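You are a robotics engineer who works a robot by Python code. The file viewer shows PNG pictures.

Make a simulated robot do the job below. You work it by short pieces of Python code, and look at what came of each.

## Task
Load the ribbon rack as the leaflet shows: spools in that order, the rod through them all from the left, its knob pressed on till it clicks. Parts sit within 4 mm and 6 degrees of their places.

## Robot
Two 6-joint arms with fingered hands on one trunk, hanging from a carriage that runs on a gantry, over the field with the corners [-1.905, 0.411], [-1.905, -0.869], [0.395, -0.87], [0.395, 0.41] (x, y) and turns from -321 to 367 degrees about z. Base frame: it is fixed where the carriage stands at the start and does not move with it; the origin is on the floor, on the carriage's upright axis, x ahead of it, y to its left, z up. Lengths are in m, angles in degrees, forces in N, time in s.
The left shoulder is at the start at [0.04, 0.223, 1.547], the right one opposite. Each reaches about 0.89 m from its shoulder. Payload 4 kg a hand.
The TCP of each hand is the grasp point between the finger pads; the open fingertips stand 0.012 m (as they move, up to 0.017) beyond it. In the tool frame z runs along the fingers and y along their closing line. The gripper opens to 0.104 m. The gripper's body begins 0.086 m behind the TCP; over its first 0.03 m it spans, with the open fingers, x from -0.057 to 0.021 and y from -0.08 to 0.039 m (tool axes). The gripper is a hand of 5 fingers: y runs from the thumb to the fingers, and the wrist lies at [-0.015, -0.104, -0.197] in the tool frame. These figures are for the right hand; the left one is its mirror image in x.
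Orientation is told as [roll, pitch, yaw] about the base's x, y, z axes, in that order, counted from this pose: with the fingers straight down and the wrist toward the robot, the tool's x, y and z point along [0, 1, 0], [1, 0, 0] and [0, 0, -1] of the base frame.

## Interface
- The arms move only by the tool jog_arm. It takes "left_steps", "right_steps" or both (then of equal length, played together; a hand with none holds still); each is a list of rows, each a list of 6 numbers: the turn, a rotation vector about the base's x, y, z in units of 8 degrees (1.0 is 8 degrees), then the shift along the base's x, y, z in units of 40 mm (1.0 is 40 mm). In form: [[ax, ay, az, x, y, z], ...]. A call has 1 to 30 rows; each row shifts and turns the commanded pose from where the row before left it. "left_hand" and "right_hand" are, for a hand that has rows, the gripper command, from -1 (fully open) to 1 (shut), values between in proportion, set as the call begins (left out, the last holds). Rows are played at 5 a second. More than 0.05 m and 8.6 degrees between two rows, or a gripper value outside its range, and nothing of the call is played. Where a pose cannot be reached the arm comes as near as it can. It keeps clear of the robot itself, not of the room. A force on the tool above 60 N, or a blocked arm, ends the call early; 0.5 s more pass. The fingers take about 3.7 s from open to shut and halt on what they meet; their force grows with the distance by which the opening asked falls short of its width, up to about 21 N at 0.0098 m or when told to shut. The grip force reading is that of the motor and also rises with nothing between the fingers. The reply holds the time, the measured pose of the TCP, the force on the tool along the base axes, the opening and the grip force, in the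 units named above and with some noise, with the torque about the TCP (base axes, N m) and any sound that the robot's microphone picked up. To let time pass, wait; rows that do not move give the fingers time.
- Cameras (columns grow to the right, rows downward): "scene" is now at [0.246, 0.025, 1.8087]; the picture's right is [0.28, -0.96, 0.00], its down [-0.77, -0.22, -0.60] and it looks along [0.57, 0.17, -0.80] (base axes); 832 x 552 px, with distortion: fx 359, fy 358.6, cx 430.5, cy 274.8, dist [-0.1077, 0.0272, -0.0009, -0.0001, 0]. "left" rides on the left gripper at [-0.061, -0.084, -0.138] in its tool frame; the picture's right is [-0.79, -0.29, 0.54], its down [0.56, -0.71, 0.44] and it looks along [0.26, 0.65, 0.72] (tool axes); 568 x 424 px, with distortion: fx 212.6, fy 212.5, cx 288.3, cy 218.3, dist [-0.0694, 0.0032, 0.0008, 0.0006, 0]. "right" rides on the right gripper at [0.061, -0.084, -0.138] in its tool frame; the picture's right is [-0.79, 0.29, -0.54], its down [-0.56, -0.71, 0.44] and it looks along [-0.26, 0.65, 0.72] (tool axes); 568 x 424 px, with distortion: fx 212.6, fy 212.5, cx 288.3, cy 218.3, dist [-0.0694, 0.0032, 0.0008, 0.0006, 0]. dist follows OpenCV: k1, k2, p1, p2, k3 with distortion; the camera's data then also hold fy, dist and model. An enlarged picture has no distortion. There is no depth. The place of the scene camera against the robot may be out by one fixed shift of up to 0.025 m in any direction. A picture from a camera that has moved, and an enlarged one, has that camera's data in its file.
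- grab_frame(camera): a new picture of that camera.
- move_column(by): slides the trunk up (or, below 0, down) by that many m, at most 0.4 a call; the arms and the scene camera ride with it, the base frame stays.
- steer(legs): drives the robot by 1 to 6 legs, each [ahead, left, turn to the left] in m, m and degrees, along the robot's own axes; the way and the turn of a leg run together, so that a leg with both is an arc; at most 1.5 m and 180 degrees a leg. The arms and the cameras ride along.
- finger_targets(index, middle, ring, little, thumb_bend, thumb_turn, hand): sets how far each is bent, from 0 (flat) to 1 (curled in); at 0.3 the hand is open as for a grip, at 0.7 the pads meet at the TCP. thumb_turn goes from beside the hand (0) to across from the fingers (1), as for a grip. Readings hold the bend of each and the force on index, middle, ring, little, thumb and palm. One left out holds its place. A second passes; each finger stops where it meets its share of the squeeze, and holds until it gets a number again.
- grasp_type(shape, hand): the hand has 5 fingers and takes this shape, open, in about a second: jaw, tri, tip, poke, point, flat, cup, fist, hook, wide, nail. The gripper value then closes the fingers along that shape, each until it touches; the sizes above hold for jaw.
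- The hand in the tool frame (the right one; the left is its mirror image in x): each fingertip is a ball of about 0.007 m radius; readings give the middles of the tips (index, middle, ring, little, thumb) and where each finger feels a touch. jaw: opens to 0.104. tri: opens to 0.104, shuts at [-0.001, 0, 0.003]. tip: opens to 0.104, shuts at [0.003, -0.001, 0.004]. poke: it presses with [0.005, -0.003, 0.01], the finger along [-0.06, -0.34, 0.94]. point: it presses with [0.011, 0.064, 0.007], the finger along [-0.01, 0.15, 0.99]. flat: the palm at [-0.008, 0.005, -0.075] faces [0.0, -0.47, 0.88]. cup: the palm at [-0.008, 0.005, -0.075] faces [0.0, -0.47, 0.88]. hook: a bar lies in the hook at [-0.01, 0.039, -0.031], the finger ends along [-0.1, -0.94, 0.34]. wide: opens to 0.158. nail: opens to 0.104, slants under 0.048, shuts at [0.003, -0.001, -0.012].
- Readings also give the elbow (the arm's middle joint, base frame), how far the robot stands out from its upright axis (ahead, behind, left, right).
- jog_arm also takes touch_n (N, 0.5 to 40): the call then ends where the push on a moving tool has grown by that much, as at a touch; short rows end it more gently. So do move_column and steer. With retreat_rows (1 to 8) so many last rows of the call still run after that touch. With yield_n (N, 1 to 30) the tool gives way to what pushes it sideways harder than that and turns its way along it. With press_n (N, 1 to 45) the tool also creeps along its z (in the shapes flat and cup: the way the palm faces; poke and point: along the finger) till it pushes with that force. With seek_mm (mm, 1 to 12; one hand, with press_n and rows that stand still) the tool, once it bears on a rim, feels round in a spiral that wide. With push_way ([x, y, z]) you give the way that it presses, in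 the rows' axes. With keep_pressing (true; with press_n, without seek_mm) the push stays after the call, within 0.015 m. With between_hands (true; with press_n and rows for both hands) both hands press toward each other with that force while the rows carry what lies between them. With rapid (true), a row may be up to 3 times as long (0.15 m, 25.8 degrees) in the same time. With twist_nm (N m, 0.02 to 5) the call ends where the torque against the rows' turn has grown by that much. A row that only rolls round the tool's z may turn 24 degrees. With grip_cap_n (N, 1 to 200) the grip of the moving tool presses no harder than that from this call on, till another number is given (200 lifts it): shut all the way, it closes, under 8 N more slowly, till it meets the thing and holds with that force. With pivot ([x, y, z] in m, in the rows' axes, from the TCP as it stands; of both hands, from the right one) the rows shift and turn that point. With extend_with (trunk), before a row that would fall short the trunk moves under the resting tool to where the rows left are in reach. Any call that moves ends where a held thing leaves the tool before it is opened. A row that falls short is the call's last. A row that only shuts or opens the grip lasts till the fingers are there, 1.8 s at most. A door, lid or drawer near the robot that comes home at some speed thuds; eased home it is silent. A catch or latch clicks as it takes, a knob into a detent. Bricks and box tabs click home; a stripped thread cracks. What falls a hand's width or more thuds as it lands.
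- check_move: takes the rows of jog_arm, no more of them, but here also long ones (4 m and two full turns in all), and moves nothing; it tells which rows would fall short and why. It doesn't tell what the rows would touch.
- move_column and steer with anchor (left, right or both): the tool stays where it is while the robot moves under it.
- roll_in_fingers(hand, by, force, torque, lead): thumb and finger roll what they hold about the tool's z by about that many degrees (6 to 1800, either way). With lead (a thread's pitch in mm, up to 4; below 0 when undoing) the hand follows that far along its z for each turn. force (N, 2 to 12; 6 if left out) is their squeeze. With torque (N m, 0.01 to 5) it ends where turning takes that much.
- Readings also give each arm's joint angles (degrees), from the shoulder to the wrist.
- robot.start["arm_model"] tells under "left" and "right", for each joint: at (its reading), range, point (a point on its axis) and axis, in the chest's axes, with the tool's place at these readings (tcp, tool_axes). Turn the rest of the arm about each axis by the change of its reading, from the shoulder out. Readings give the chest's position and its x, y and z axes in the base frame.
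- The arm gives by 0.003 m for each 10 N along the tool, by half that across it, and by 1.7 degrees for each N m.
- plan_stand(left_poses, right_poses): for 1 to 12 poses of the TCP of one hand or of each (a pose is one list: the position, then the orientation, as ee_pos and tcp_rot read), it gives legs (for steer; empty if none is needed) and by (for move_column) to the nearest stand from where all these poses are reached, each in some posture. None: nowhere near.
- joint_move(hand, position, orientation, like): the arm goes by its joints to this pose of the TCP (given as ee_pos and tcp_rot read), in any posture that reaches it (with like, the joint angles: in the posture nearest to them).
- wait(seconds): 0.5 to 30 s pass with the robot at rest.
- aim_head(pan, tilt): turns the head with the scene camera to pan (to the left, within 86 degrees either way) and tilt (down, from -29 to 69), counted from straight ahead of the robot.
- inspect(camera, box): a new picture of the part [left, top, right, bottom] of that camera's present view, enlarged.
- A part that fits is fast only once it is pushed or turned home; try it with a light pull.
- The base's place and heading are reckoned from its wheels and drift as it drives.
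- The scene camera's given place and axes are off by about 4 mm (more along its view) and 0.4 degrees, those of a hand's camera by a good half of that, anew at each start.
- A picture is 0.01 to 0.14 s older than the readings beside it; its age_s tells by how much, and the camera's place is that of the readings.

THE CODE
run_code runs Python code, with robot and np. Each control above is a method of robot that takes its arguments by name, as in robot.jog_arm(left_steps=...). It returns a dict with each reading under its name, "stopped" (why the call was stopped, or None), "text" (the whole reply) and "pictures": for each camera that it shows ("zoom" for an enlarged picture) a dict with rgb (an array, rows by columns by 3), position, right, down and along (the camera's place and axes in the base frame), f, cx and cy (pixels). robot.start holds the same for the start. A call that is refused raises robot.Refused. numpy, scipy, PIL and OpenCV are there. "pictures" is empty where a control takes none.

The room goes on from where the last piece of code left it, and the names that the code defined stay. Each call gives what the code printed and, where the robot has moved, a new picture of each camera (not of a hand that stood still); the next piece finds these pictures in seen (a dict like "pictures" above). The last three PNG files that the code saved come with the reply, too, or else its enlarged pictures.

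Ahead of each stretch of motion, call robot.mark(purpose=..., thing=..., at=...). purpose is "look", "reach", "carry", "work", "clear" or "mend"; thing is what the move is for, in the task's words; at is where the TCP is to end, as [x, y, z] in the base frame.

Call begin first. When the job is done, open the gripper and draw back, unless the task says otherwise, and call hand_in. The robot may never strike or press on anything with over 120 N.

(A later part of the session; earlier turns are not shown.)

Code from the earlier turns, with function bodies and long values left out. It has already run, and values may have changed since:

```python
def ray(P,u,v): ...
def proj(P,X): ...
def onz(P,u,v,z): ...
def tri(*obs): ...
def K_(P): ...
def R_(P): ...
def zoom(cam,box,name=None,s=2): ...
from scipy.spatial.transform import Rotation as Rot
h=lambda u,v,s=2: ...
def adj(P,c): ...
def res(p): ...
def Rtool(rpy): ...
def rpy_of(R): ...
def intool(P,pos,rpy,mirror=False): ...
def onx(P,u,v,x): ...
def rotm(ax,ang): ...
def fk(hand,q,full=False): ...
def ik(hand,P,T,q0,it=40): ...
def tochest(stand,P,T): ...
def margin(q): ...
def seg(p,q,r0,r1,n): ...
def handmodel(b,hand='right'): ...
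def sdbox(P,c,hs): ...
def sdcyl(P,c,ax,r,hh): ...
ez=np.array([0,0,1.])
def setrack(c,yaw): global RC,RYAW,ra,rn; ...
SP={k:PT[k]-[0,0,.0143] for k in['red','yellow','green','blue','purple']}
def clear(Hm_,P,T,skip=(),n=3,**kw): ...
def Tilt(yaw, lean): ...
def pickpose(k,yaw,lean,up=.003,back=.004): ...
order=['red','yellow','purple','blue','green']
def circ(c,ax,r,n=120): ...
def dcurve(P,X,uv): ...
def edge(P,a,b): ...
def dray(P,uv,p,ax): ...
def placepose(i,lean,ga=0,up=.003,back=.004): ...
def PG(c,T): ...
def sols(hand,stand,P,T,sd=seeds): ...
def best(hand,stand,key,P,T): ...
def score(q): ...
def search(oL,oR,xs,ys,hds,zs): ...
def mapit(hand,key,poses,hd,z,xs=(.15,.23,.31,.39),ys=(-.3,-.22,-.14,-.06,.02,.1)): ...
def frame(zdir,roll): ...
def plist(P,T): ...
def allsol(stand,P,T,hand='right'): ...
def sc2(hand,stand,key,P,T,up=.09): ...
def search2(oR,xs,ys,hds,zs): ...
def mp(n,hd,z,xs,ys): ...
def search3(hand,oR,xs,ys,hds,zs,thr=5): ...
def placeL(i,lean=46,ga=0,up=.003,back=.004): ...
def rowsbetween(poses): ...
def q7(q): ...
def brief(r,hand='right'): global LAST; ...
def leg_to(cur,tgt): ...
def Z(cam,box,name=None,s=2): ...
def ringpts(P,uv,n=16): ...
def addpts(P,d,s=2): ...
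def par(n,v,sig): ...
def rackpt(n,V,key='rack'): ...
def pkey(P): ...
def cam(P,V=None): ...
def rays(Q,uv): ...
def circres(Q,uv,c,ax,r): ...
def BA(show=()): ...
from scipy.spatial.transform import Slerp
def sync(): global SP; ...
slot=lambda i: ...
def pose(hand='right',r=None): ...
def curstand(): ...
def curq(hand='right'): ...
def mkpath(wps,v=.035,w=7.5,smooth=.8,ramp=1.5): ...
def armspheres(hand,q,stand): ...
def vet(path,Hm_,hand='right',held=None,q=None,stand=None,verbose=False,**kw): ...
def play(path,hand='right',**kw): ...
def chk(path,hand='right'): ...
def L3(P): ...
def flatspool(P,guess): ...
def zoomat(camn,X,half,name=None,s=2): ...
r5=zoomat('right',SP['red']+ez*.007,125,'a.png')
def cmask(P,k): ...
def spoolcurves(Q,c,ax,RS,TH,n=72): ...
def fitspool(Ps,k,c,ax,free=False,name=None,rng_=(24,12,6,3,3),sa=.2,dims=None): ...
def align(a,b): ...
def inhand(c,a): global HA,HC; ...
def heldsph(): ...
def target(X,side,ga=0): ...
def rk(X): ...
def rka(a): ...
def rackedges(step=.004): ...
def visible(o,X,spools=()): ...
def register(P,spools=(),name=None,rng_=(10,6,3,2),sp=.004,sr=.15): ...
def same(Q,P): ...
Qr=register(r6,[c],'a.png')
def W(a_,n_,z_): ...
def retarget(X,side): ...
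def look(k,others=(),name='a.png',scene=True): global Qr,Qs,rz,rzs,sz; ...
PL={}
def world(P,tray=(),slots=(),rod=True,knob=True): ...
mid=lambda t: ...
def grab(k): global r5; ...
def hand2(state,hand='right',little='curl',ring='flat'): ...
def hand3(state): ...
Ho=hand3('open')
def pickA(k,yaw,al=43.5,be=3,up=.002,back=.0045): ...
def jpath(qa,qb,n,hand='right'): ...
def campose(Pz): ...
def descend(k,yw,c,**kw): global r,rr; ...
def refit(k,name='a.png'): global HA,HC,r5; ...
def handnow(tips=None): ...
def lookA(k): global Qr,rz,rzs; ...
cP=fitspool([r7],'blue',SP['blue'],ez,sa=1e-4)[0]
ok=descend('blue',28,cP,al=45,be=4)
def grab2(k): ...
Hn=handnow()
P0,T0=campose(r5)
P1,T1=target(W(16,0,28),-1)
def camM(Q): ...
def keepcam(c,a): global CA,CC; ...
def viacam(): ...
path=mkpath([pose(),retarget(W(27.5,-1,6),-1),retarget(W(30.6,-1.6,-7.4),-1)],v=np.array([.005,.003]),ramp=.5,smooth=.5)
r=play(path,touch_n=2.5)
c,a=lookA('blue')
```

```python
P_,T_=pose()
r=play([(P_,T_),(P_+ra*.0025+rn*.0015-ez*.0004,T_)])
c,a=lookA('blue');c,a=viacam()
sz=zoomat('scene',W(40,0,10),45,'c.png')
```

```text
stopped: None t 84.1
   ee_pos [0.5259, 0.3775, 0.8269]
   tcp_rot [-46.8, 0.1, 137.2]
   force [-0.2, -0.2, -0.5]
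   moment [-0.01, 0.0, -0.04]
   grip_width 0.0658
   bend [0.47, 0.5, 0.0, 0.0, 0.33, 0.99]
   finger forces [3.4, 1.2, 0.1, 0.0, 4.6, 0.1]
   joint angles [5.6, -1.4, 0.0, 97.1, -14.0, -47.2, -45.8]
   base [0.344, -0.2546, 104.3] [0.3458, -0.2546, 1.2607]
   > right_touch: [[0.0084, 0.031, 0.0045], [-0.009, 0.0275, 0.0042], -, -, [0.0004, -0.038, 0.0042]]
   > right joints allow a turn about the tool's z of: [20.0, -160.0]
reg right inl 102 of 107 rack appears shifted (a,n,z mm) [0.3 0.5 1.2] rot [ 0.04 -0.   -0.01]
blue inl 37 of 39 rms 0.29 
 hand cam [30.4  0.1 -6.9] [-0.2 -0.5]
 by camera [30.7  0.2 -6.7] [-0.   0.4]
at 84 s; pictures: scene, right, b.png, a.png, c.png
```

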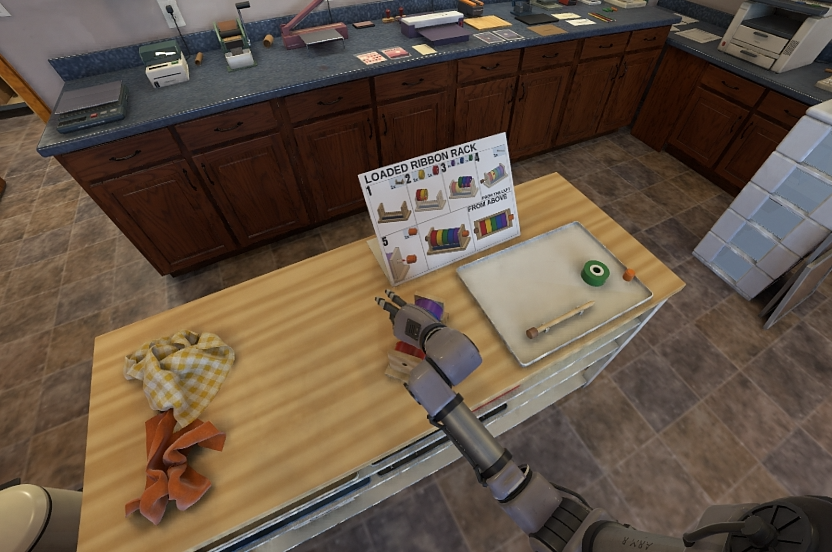

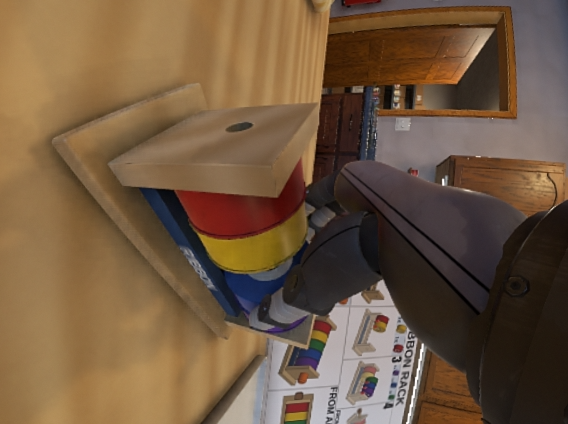

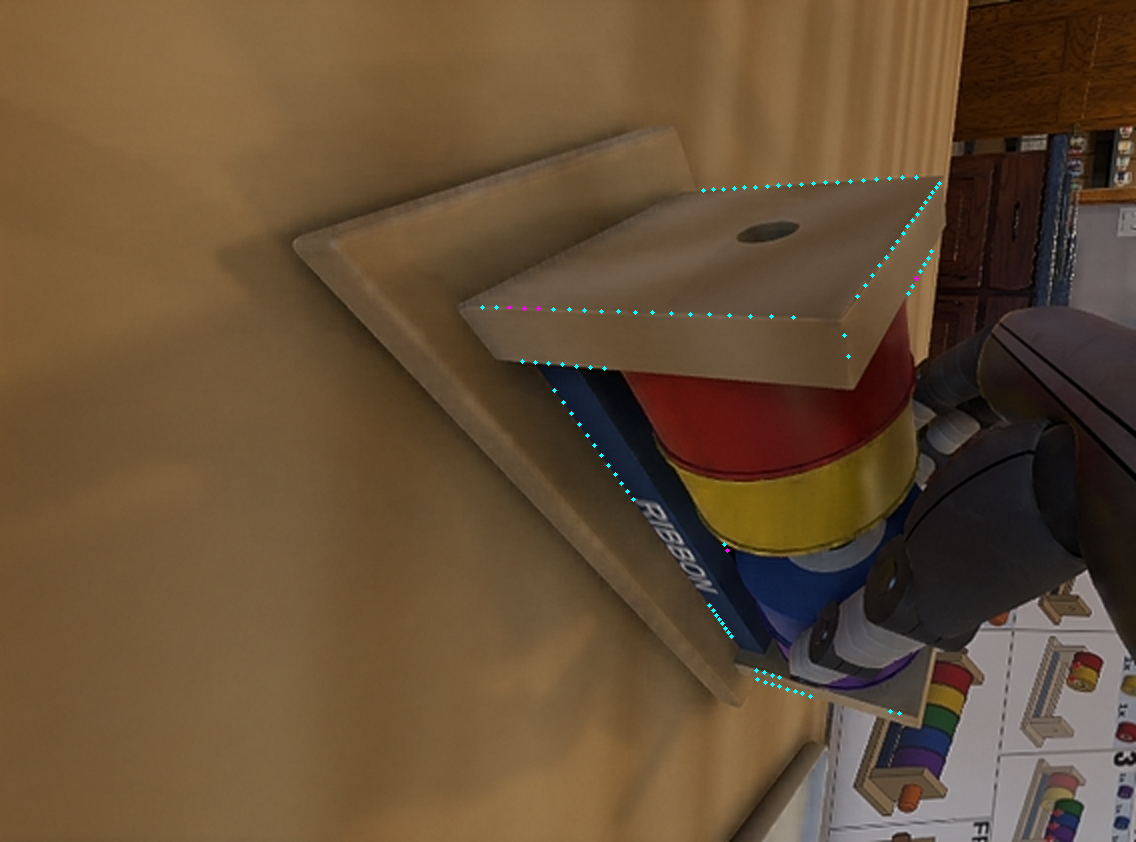

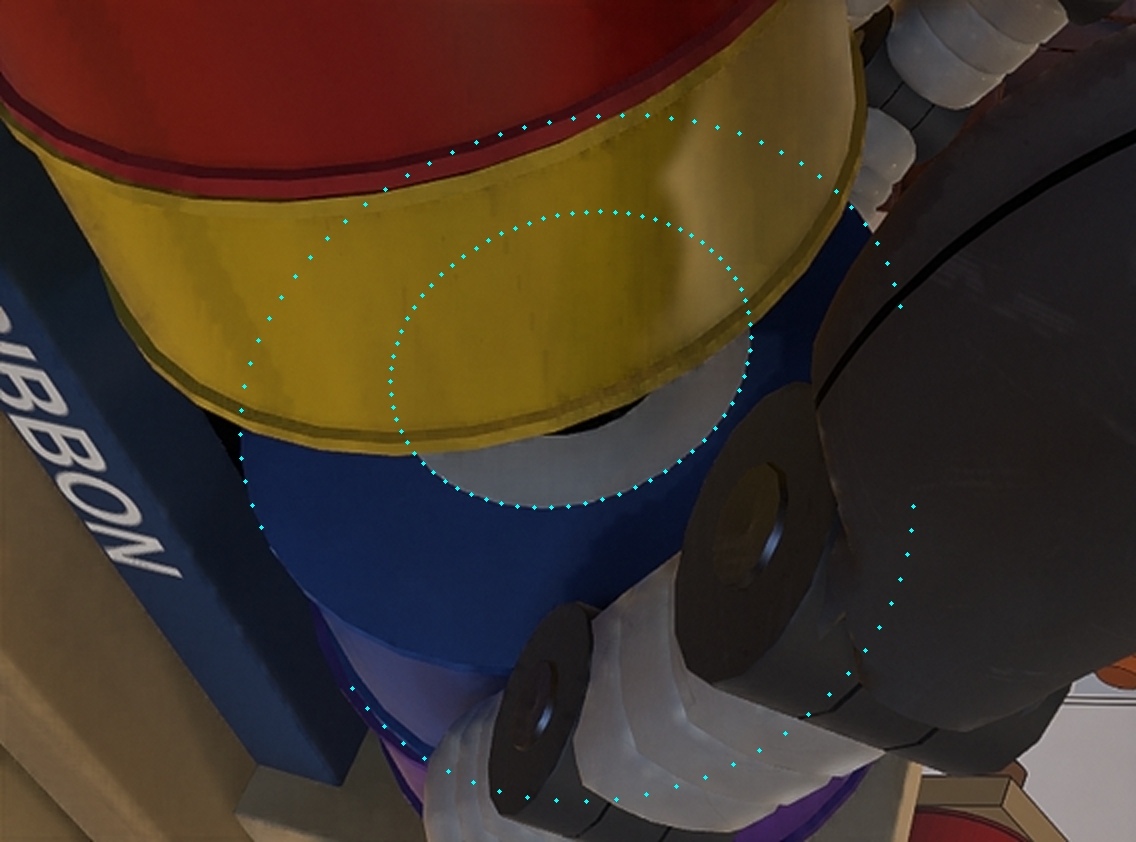

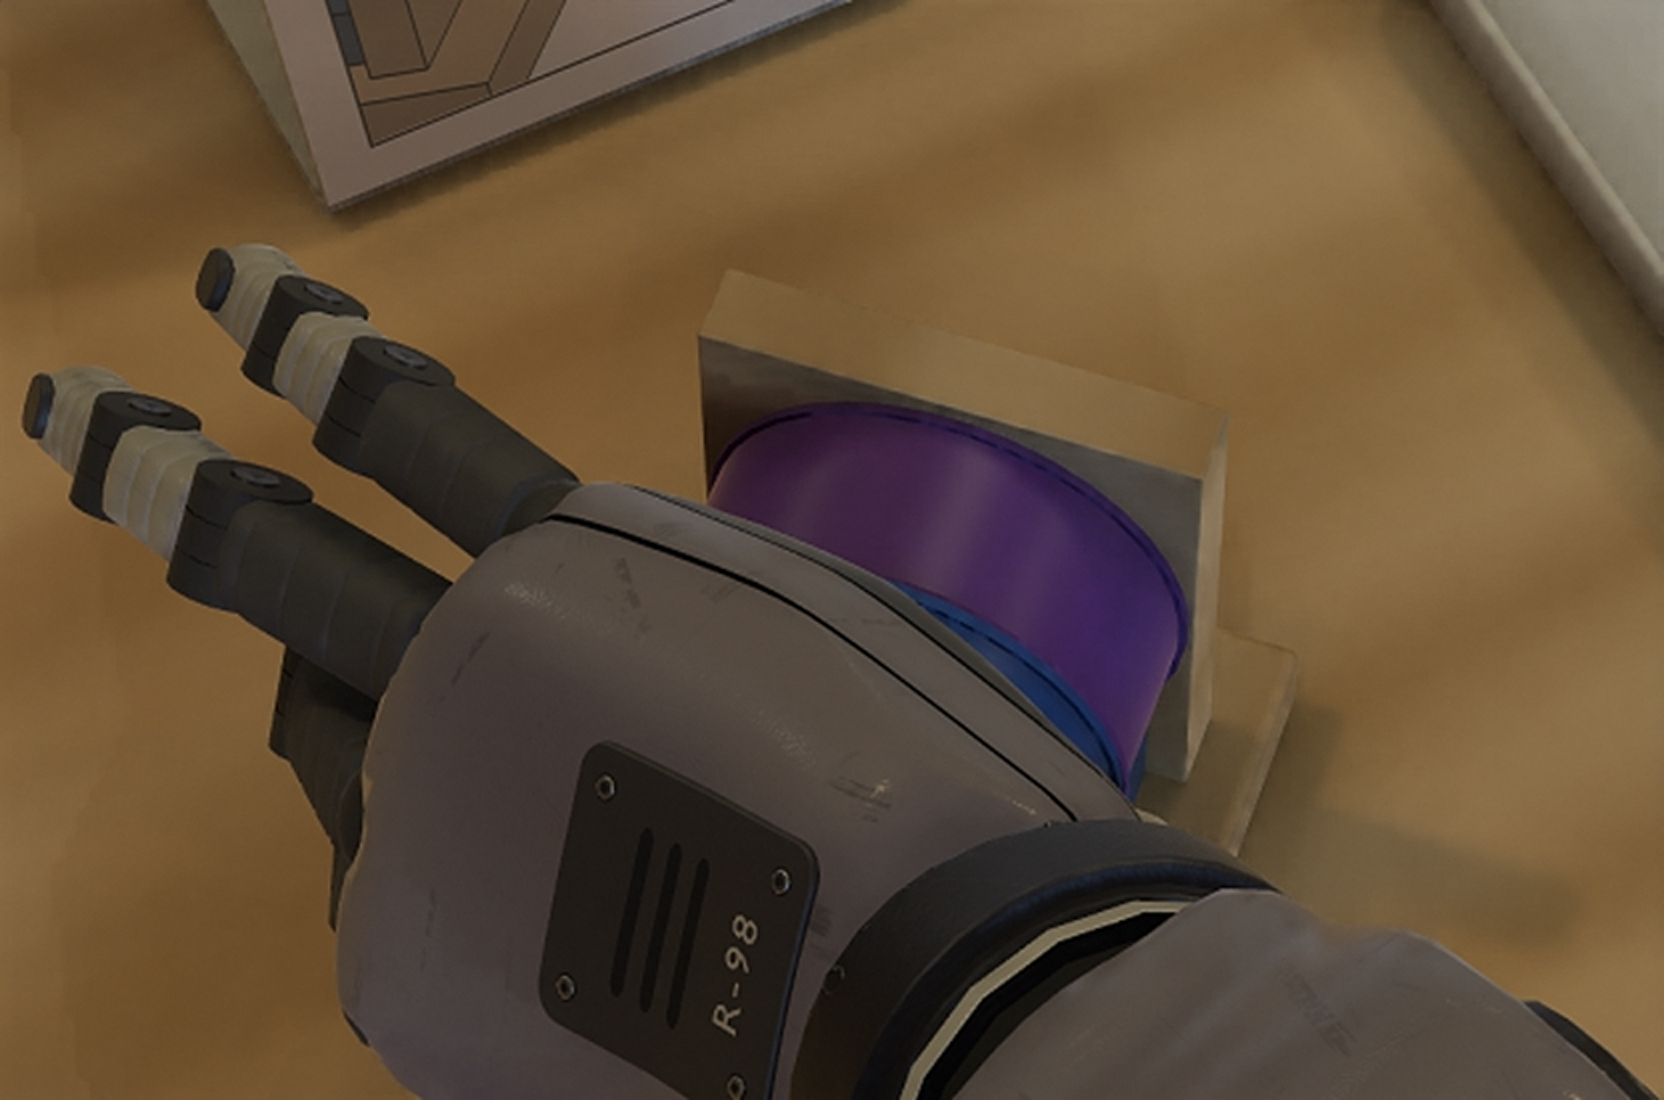

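```python
robot.mark(purpose='clear',thing='blue spool',at=L3(pose()[0]))
r=robot.finger_targets(hand='right',index=.35,middle=.35,thumb_bend=.35);brief(r);print(r['right_fingertips'])
c,a=lookA('blue')
PL['blue']=W(30.5,0,-7.8)
P0,T0=pose();P,T=pickA('green',-20,al=45,be=4)
print(clear(Ho,P,T))
sl=Slerp([0,1],Rot.from_matrix([T0,T]))
path=mkpath([(P0,T0),(P0+ez*.07-rn*.004,T0),(np.array([.76,.38,.915]),mid(.55)),(P+ez*.085+np.array([-.03,.015,0]),mid(.985)),(P+ez*.04,T)],v=np.array([.025,.04,.04,.022]),smooth=1.2,w=8.2)
vet(path,handnow(),tray=order[4:],verbose=False);chk(path)
```

```text
stopped: None t 85.0
   ee_pos [0.5259, 0.377, 0.8268]
   tcp_rot [-46.8, 0.1, 137.2]
   force [-0.8, -0.4, 0.1]
   moment [0.03, 0.0, 0.0]
   grip_width 0.0912
   bend [0.36, 0.35, 0.0, 0.0, 0.33, 0.98]
   finger forces [0.1, 0.0, 0.1, 0.0, 0.0, 0.0]
   joint angles [5.6, -1.5, 0.0, 97.2, -14.0, -47.2, -45.8]
   base [0.344, -0.2546, 104.3] [0.3458, -0.2548, 1.2607]
   > left_mean force: [-0.08, -0.1, 0.07]
   > right_mean force: [0.1, -0.11, -0.15]
[[0.0105, 0.0516, 0.0041], [-0.0101, 0.054, 0.0035], [-0.0346, 0.098, -0.0244], [-0.0591, 0.075, -0.0359], [-0.0003, -0.0535, 0.0031]]
reg right inl 98 of 105 rack appears shifted (a,n,z mm) [0.3 0.4 1.3] rot [ 0.02  0.01 -0.  ]
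blue inl 37 of 38 rms 0.23 
 hand cam [31.   0.3 -8.9] [-1.1  0.3]
[(1.3, 'trayfloor', 'l2'), (4.8, 'table', 'l2'), (16.2, 'knob', 'r2')]
rows 27 hand [(7.3, 'in_blue', 't2', 0), (9.9, 'in_blue', 't2', 1), (20.4, 'in_blue', 'i2', 2)] arm (69.5, 'rimR', 'arm', 27)
 q end [ -6.  47.  66. -14. -57. 153.] min margin 19 max q6 -44 max dq 14 ik err 0.1
every row is in reach
at 85 s; pictures: scene, right, b.png, a.png
```

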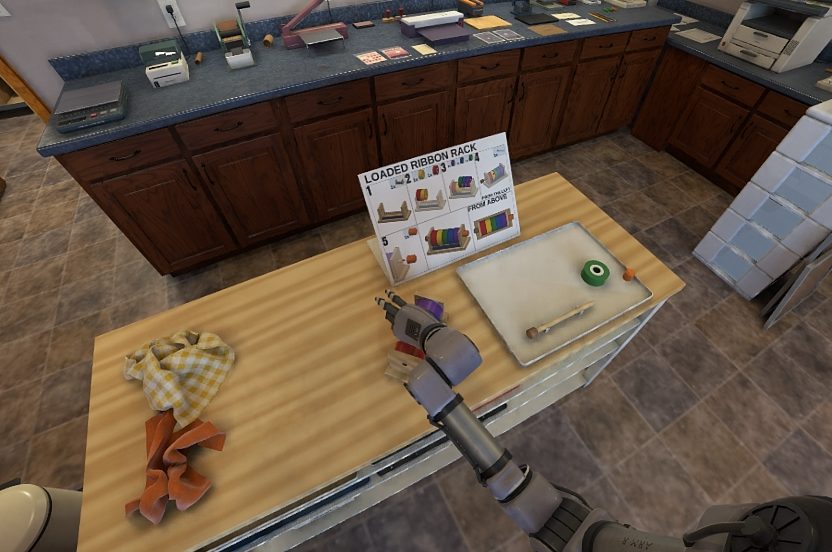

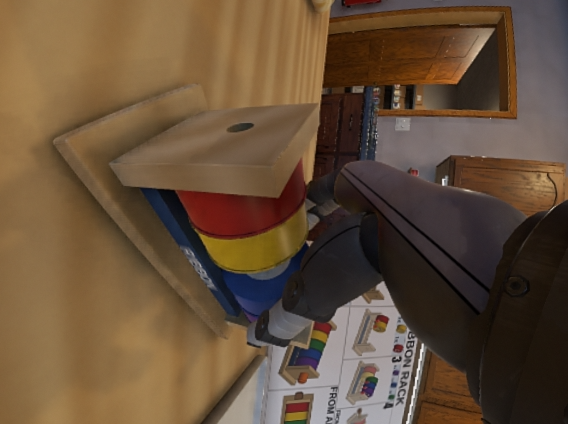

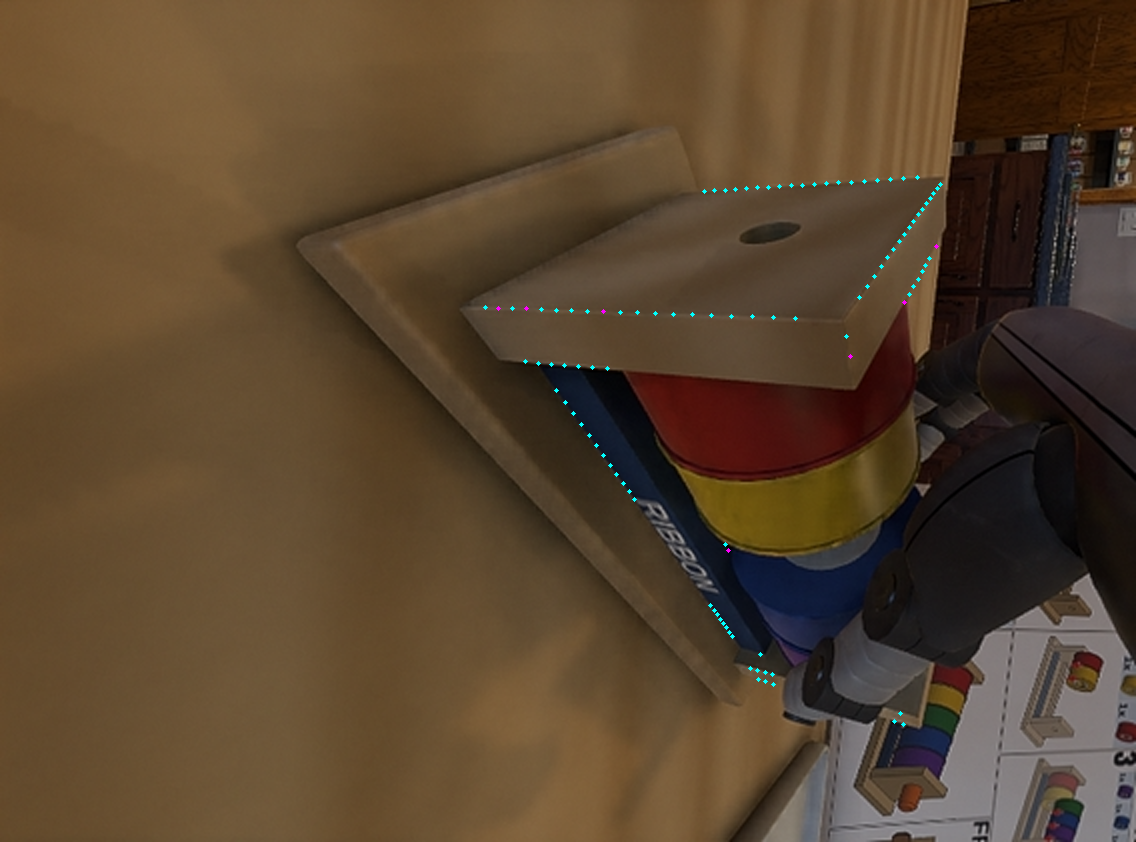

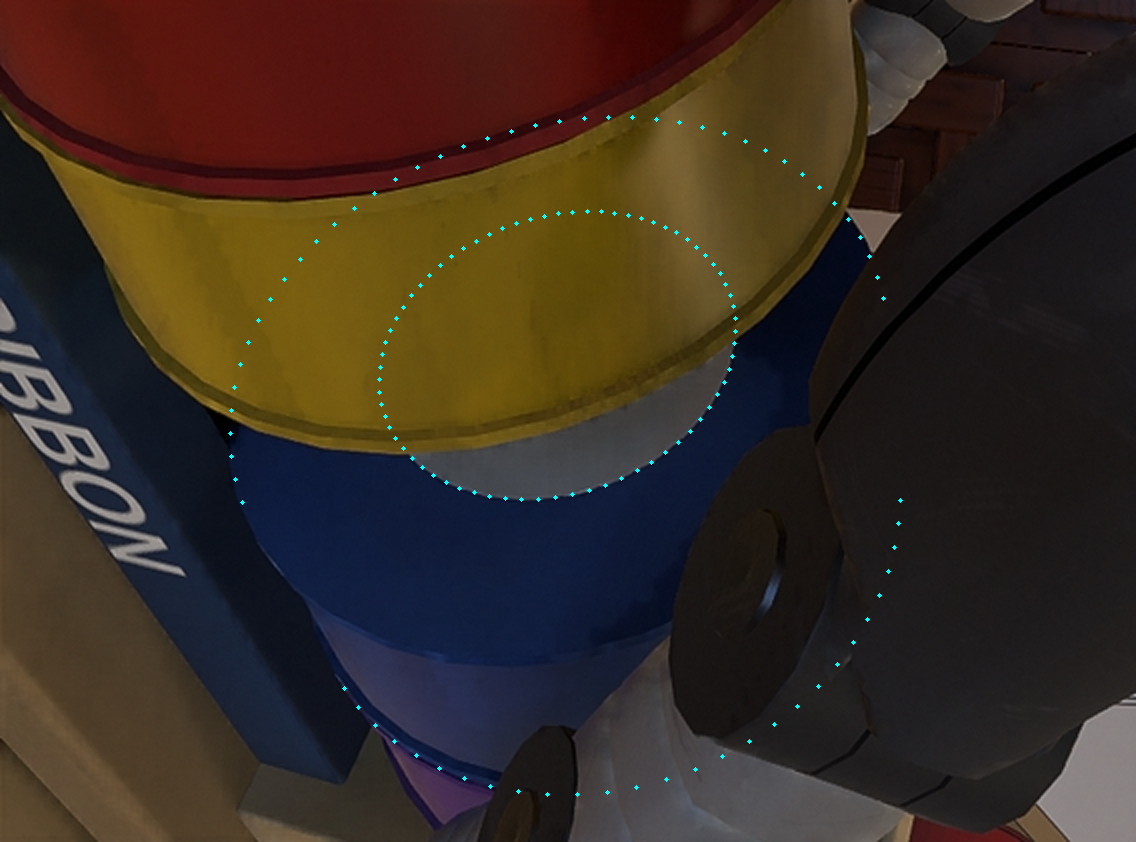

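```python
robot.mark(purpose='reach',thing='green spool',at=L3(P))
r=play(path);print(path[-1][0],r['right_fingertips'])
r7=zoomat('right',SP['green']+ez*.007,110);cP=fitspool([r7],'green',SP['green'],ez,sa=1e-4,name='a.png')[0];print(cP,SP['green'])
sz=zoomat('scene',RC,70,'c.png');Qs=register(sz,list(PL.values()))
for k in PL:
    c,a=fitspool([Qs],k,PL[k],ra,rng_=(6,3,3));d=c-Qs['position'];c2=Qs['position']+d*(RC[2]-.0085-Qs['position'][2])/d[2];print(rk(c),rk(c2),rka(a))
srod=zoomat('scene',np.array([.855,.247,.779]),70,'b.png')
```

```text
stopped: None t 90.9
   ee_pos [1.0244, 0.3087, 0.8242]
   tcp_rot [45.1, -4.2, -20.1]
   force [-0.2, 0.3, -0.8]
   moment [0.05, 0.0, 0.02]
   grip_width 0.0924
   bend [0.35, 0.35, 0.0, 0.0, 0.33, 0.98]
   finger forces [0.1, 0.0, 0.0, 0.1, 0.0, 0.1]
   joint angles [-5.1, 46.7, 0.0, 65.1, -14.7, -57.2, 152.6]
   base [0.344, -0.2546, 104.3] [0.3457, -0.2548, 1.2607]
   > right joints allow a turn about the tool's z of: [50.0, -60.0]
[1.0246 0.308  0.8252] [[0.0105, 0.0516, 0.0041], [-0.0101, 0.054, 0.0035], [-0.0346, 0.098, -0.0244], [-0.0591, 0.075, -0.0359], [-0.0009, -0.0559, 0.0028]]
green inl 60 of 80 rms 0.62 
[1.0286 0.3175 0.7785] [1.0301 0.3161 0.7783]
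reg scene inl 151 of 155 rack appears shifted (a,n,z mm) [-0.8  0.6  1.5] rot [0.01 0.02 0.06]
red inl 34 of 34 rms 0.15 
[-56.5   1.2 -11.8] [-58.    0.5  -8.5] [0.4 0.5]
yellow inl 33 of 34 rms 0.37 
[-25.3   2.2 -16.7] [-29.2   0.4  -8.5] [-0.  0.]
purple inl 31 of 31 rms 0.19 
[58.7 -0.2 -9.4] [58.2 -0.4 -8.5] [ 1.1 -1. ]
blue inl 115 of 131 rms 0.44 
[28.1 -0.9 -4.6] [30.3 -0.  -8.5] [-1.   0.1]
at 91 s; pictures: scene, right, a.png, c.png, b.png
```

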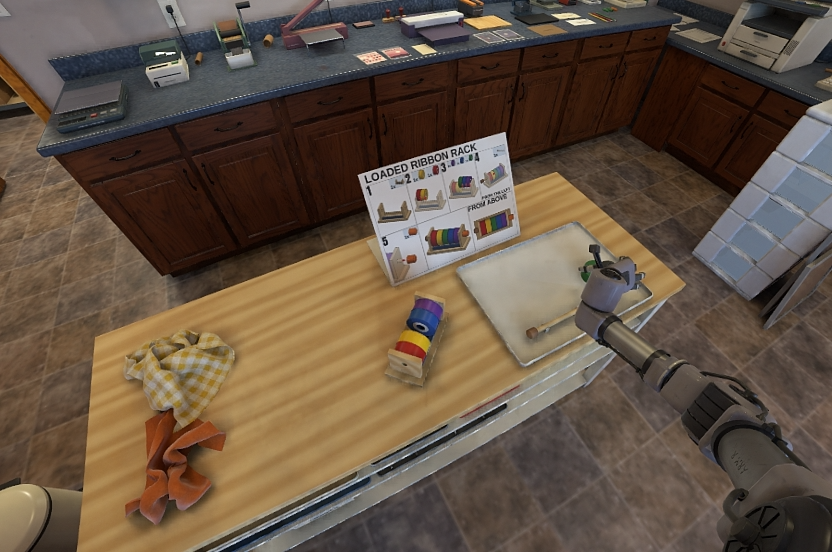

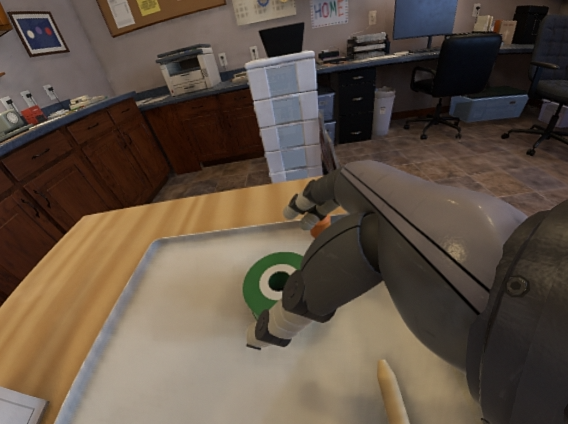

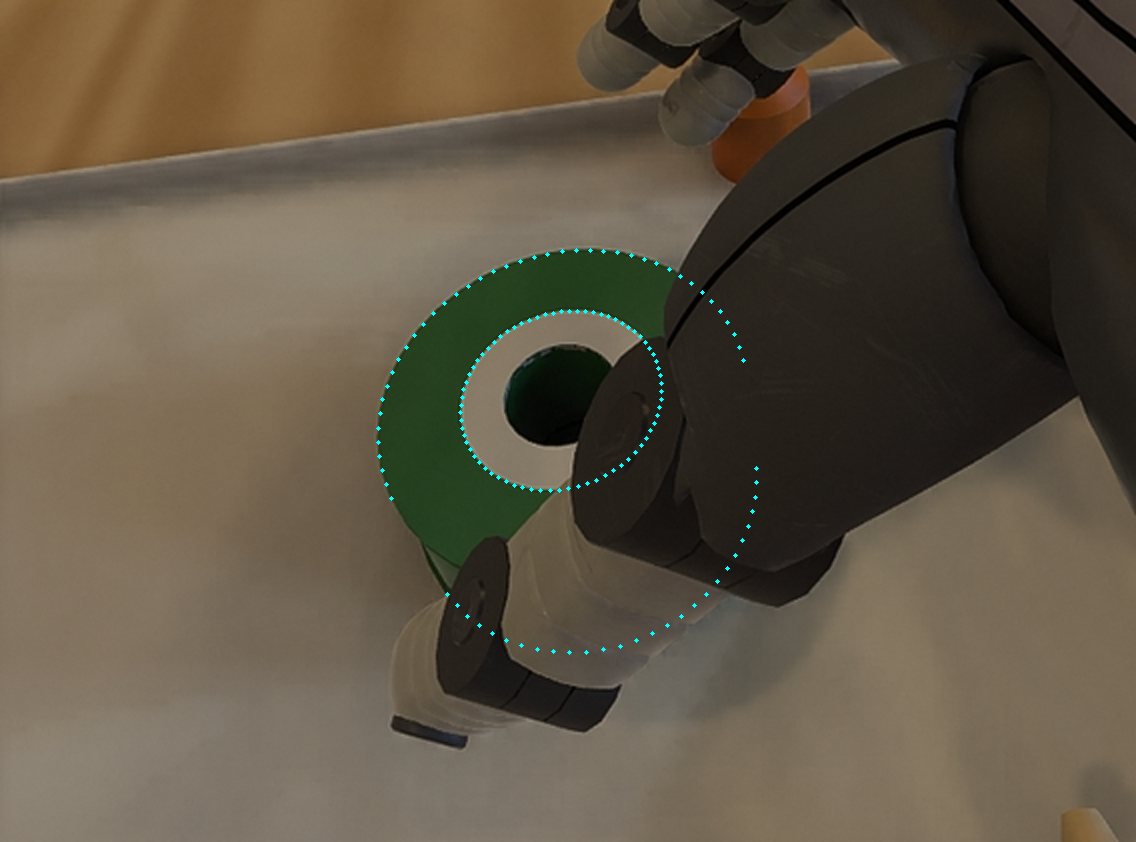

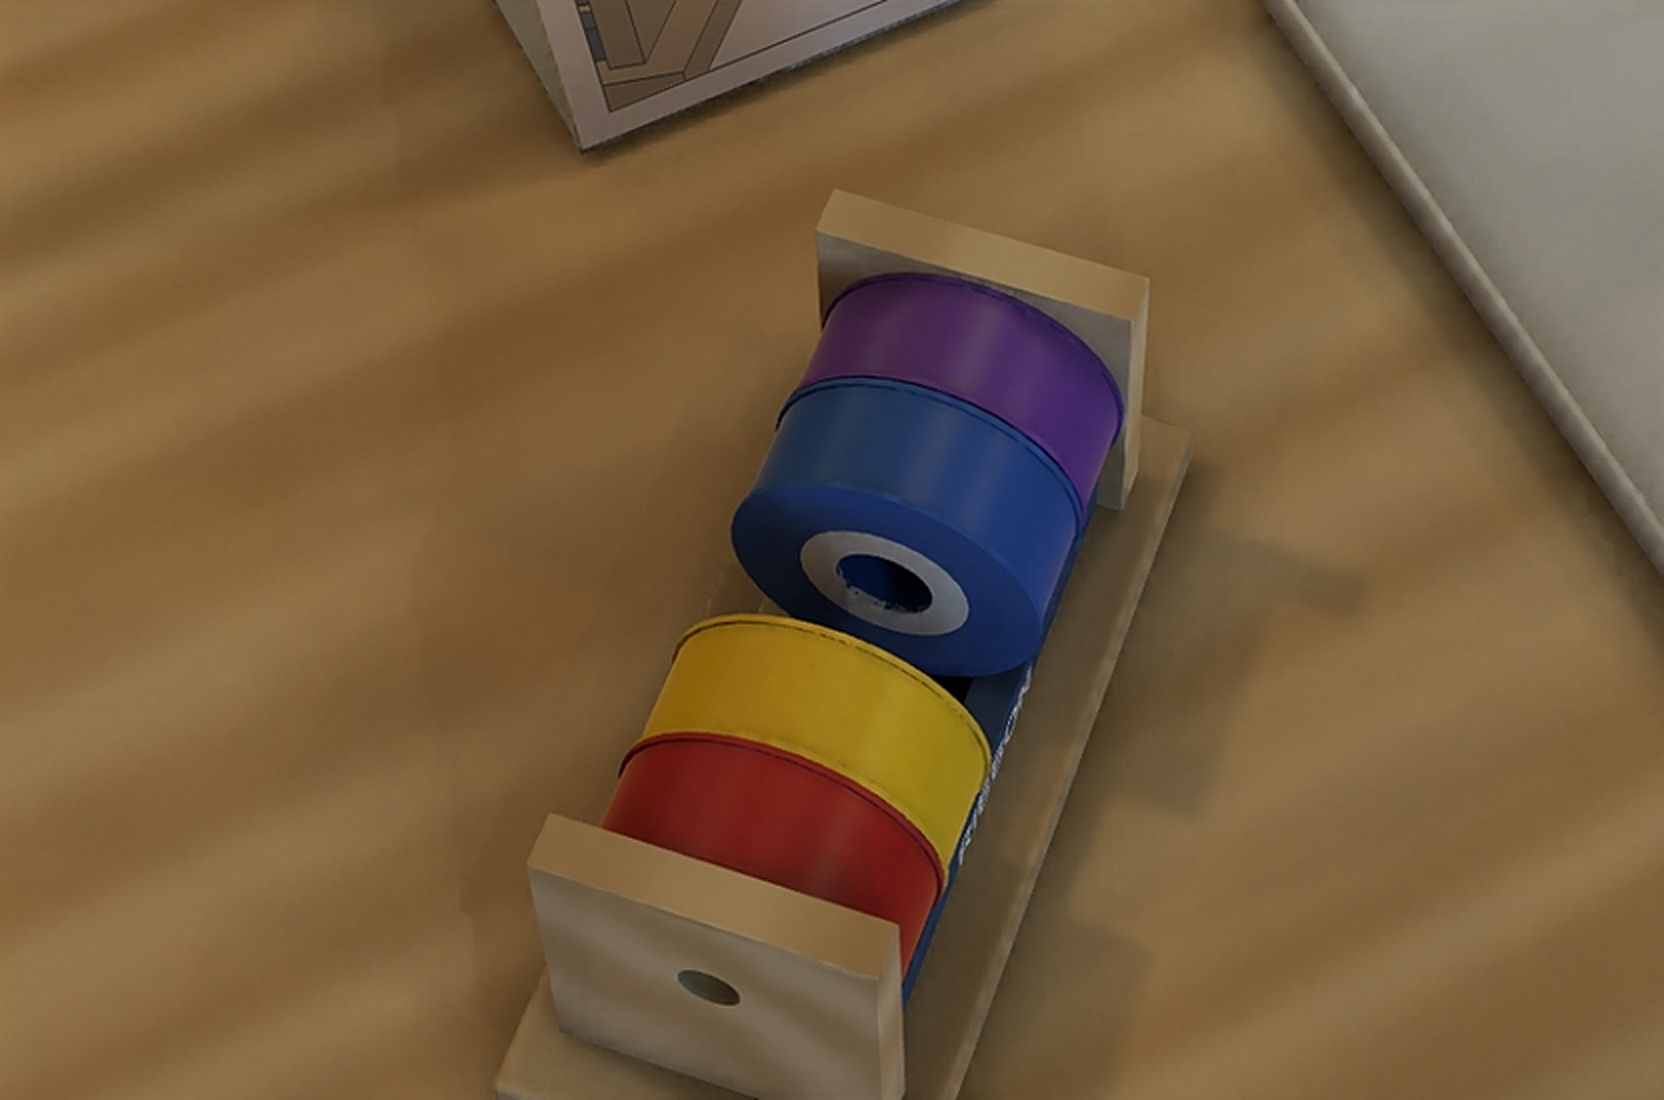

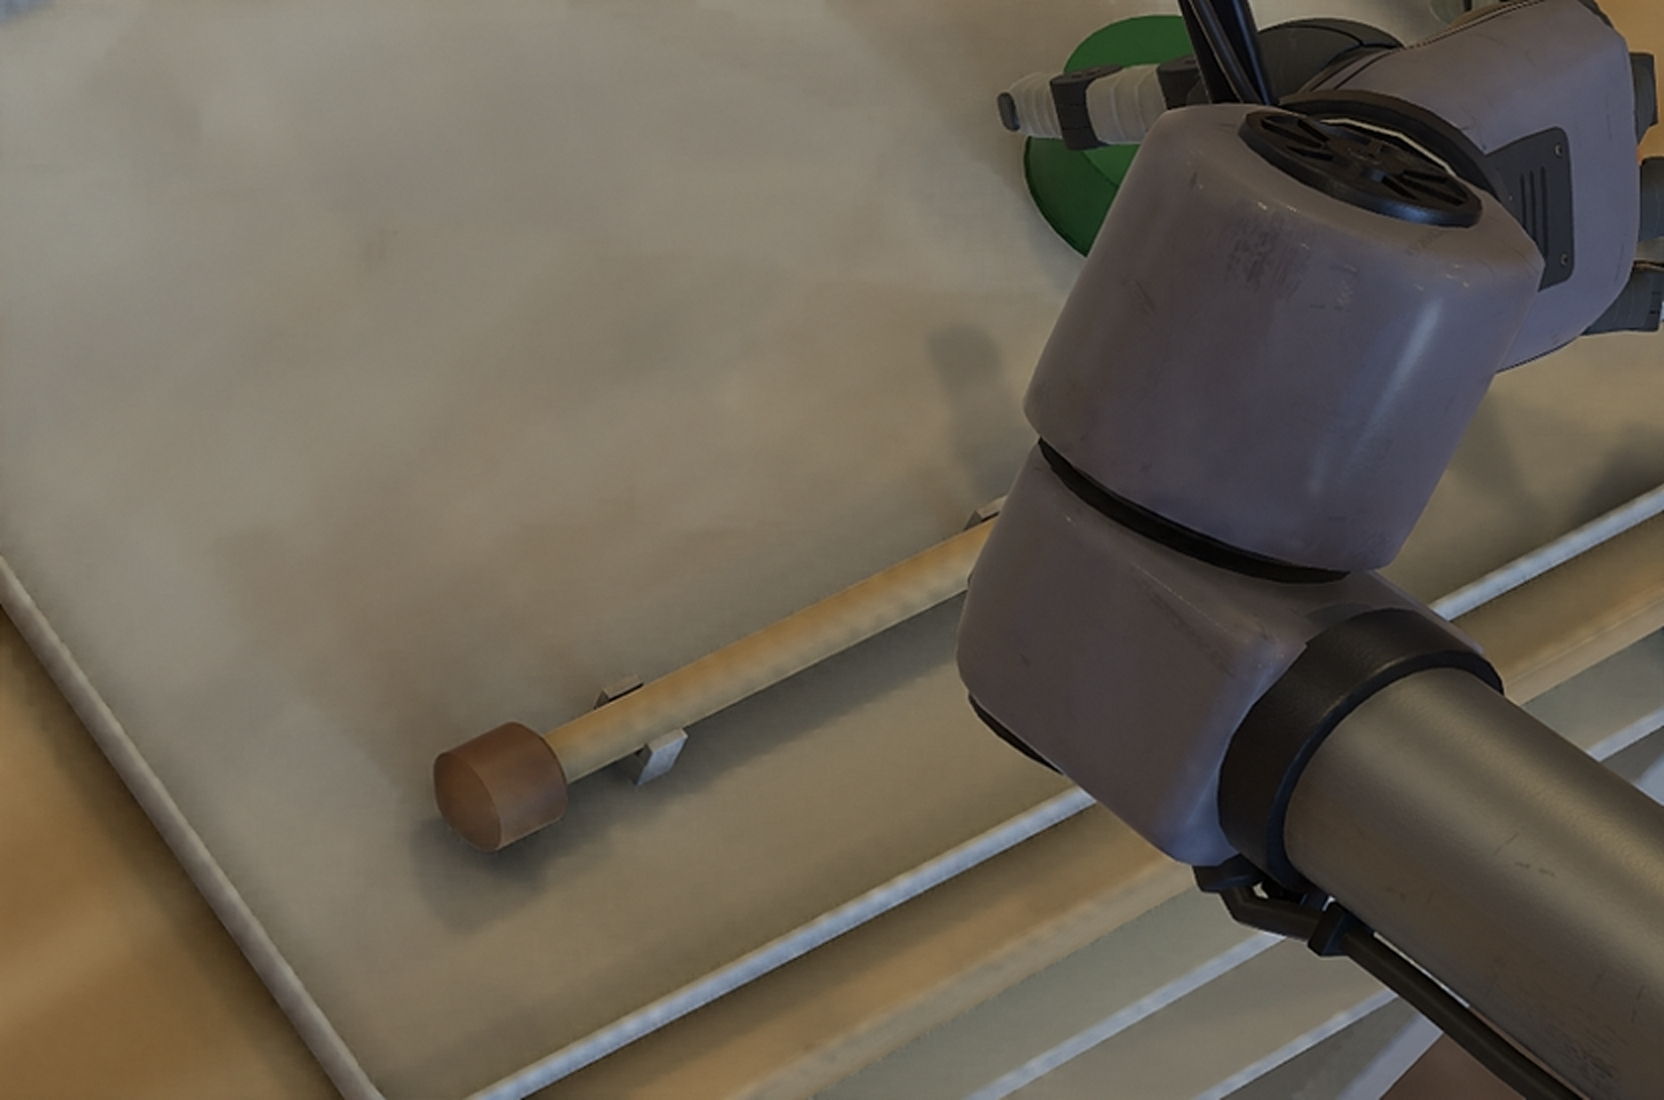

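```python
PL['yellow']=W(-29.8,0,-8.3);PL['blue']=W(30.4,0,-8.3)
rtip=zoomat('right',np.array([.95,.246,.779]),60,'b.png')
ok=descend('green',-20,cP,al=45,be=4)
if ok:grab2('green')
```

```text
stopped: None t 92.9
   ee_pos [1.0234, 0.3116, 0.7823]
   tcp_rot [45.1, -4.2, -20.1]
   force [0.3, 0.1, -0.2]
   moment [-0.01, -0.01, 0.01]
   grip_width 0.0924
   bend [0.35, 0.35, 0.0, 0.0, 0.33, 0.98]
   finger forces [0.0, 0.0, 0.0, 0.1, 0.0, 0.0]
   joint angles [1.1, 41.3, 0.0, 53.4, -22.6, -50.0, 154.3]
   base [0.344, -0.2546, 104.3] [0.3458, -0.2547, 1.2607]
   > right joints allow a turn about the tool's z of: [70.0, -40.0]
[1.0232 0.3094 0.7854]
green inl 75 of 118 rms 0.51 
offset from plan [ 0.0004 -0.0024  0.0015]
stopped: None t 94.2
   ee_pos [1.0237, 0.3113, 0.7825]
   tcp_rot [45.1, -4.2, -20.1]
   force [0.4, 0.2, -0.6]
   moment [-0.02, 0.0, -0.03]
   grip_width 0.0667
   bend [0.44, 0.48, 0.0, 0.0, 0.33, 0.98]
   finger forces [0.7, 3.0, 0.1, 0.0, 3.6, 0.0]
   joint angles [1.1, 41.4, 0.0, 53.4, -22.5, -50.0, 154.3]
   base [0.344, -0.2546, 104.3] [0.3458, -0.2547, 1.2607]
   > left_mean force: [0.05, -0.06, 0.2]
   > right_mean force: [0.26, 0.13, 0.43]
   > right_touch: [[0.0091, 0.0348, 0.0043], [-0.0096, 0.031, 0.0048], -, -, [0.0007, -0.0351, 0.0047]]
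[[0.0082, 0.0401, 0.0052], [-0.0098, 0.0358, 0.0043], [-0.0346, 0.098, -0.0244], [-0.0591, 0.075, -0.0359], [0.0014, -0.0408, 0.0056]] 3.9
green inl 71 of 110 rms 0.46 
[1.0238 0.3195 0.7802] [0.0008 0.013  0.9999] in hand [ 0.0026 -0.0032  0.0084] [ 0.7154  0.0695 -0.6953]
at 94 s; pictures: scene, right, b.png, a.png
```

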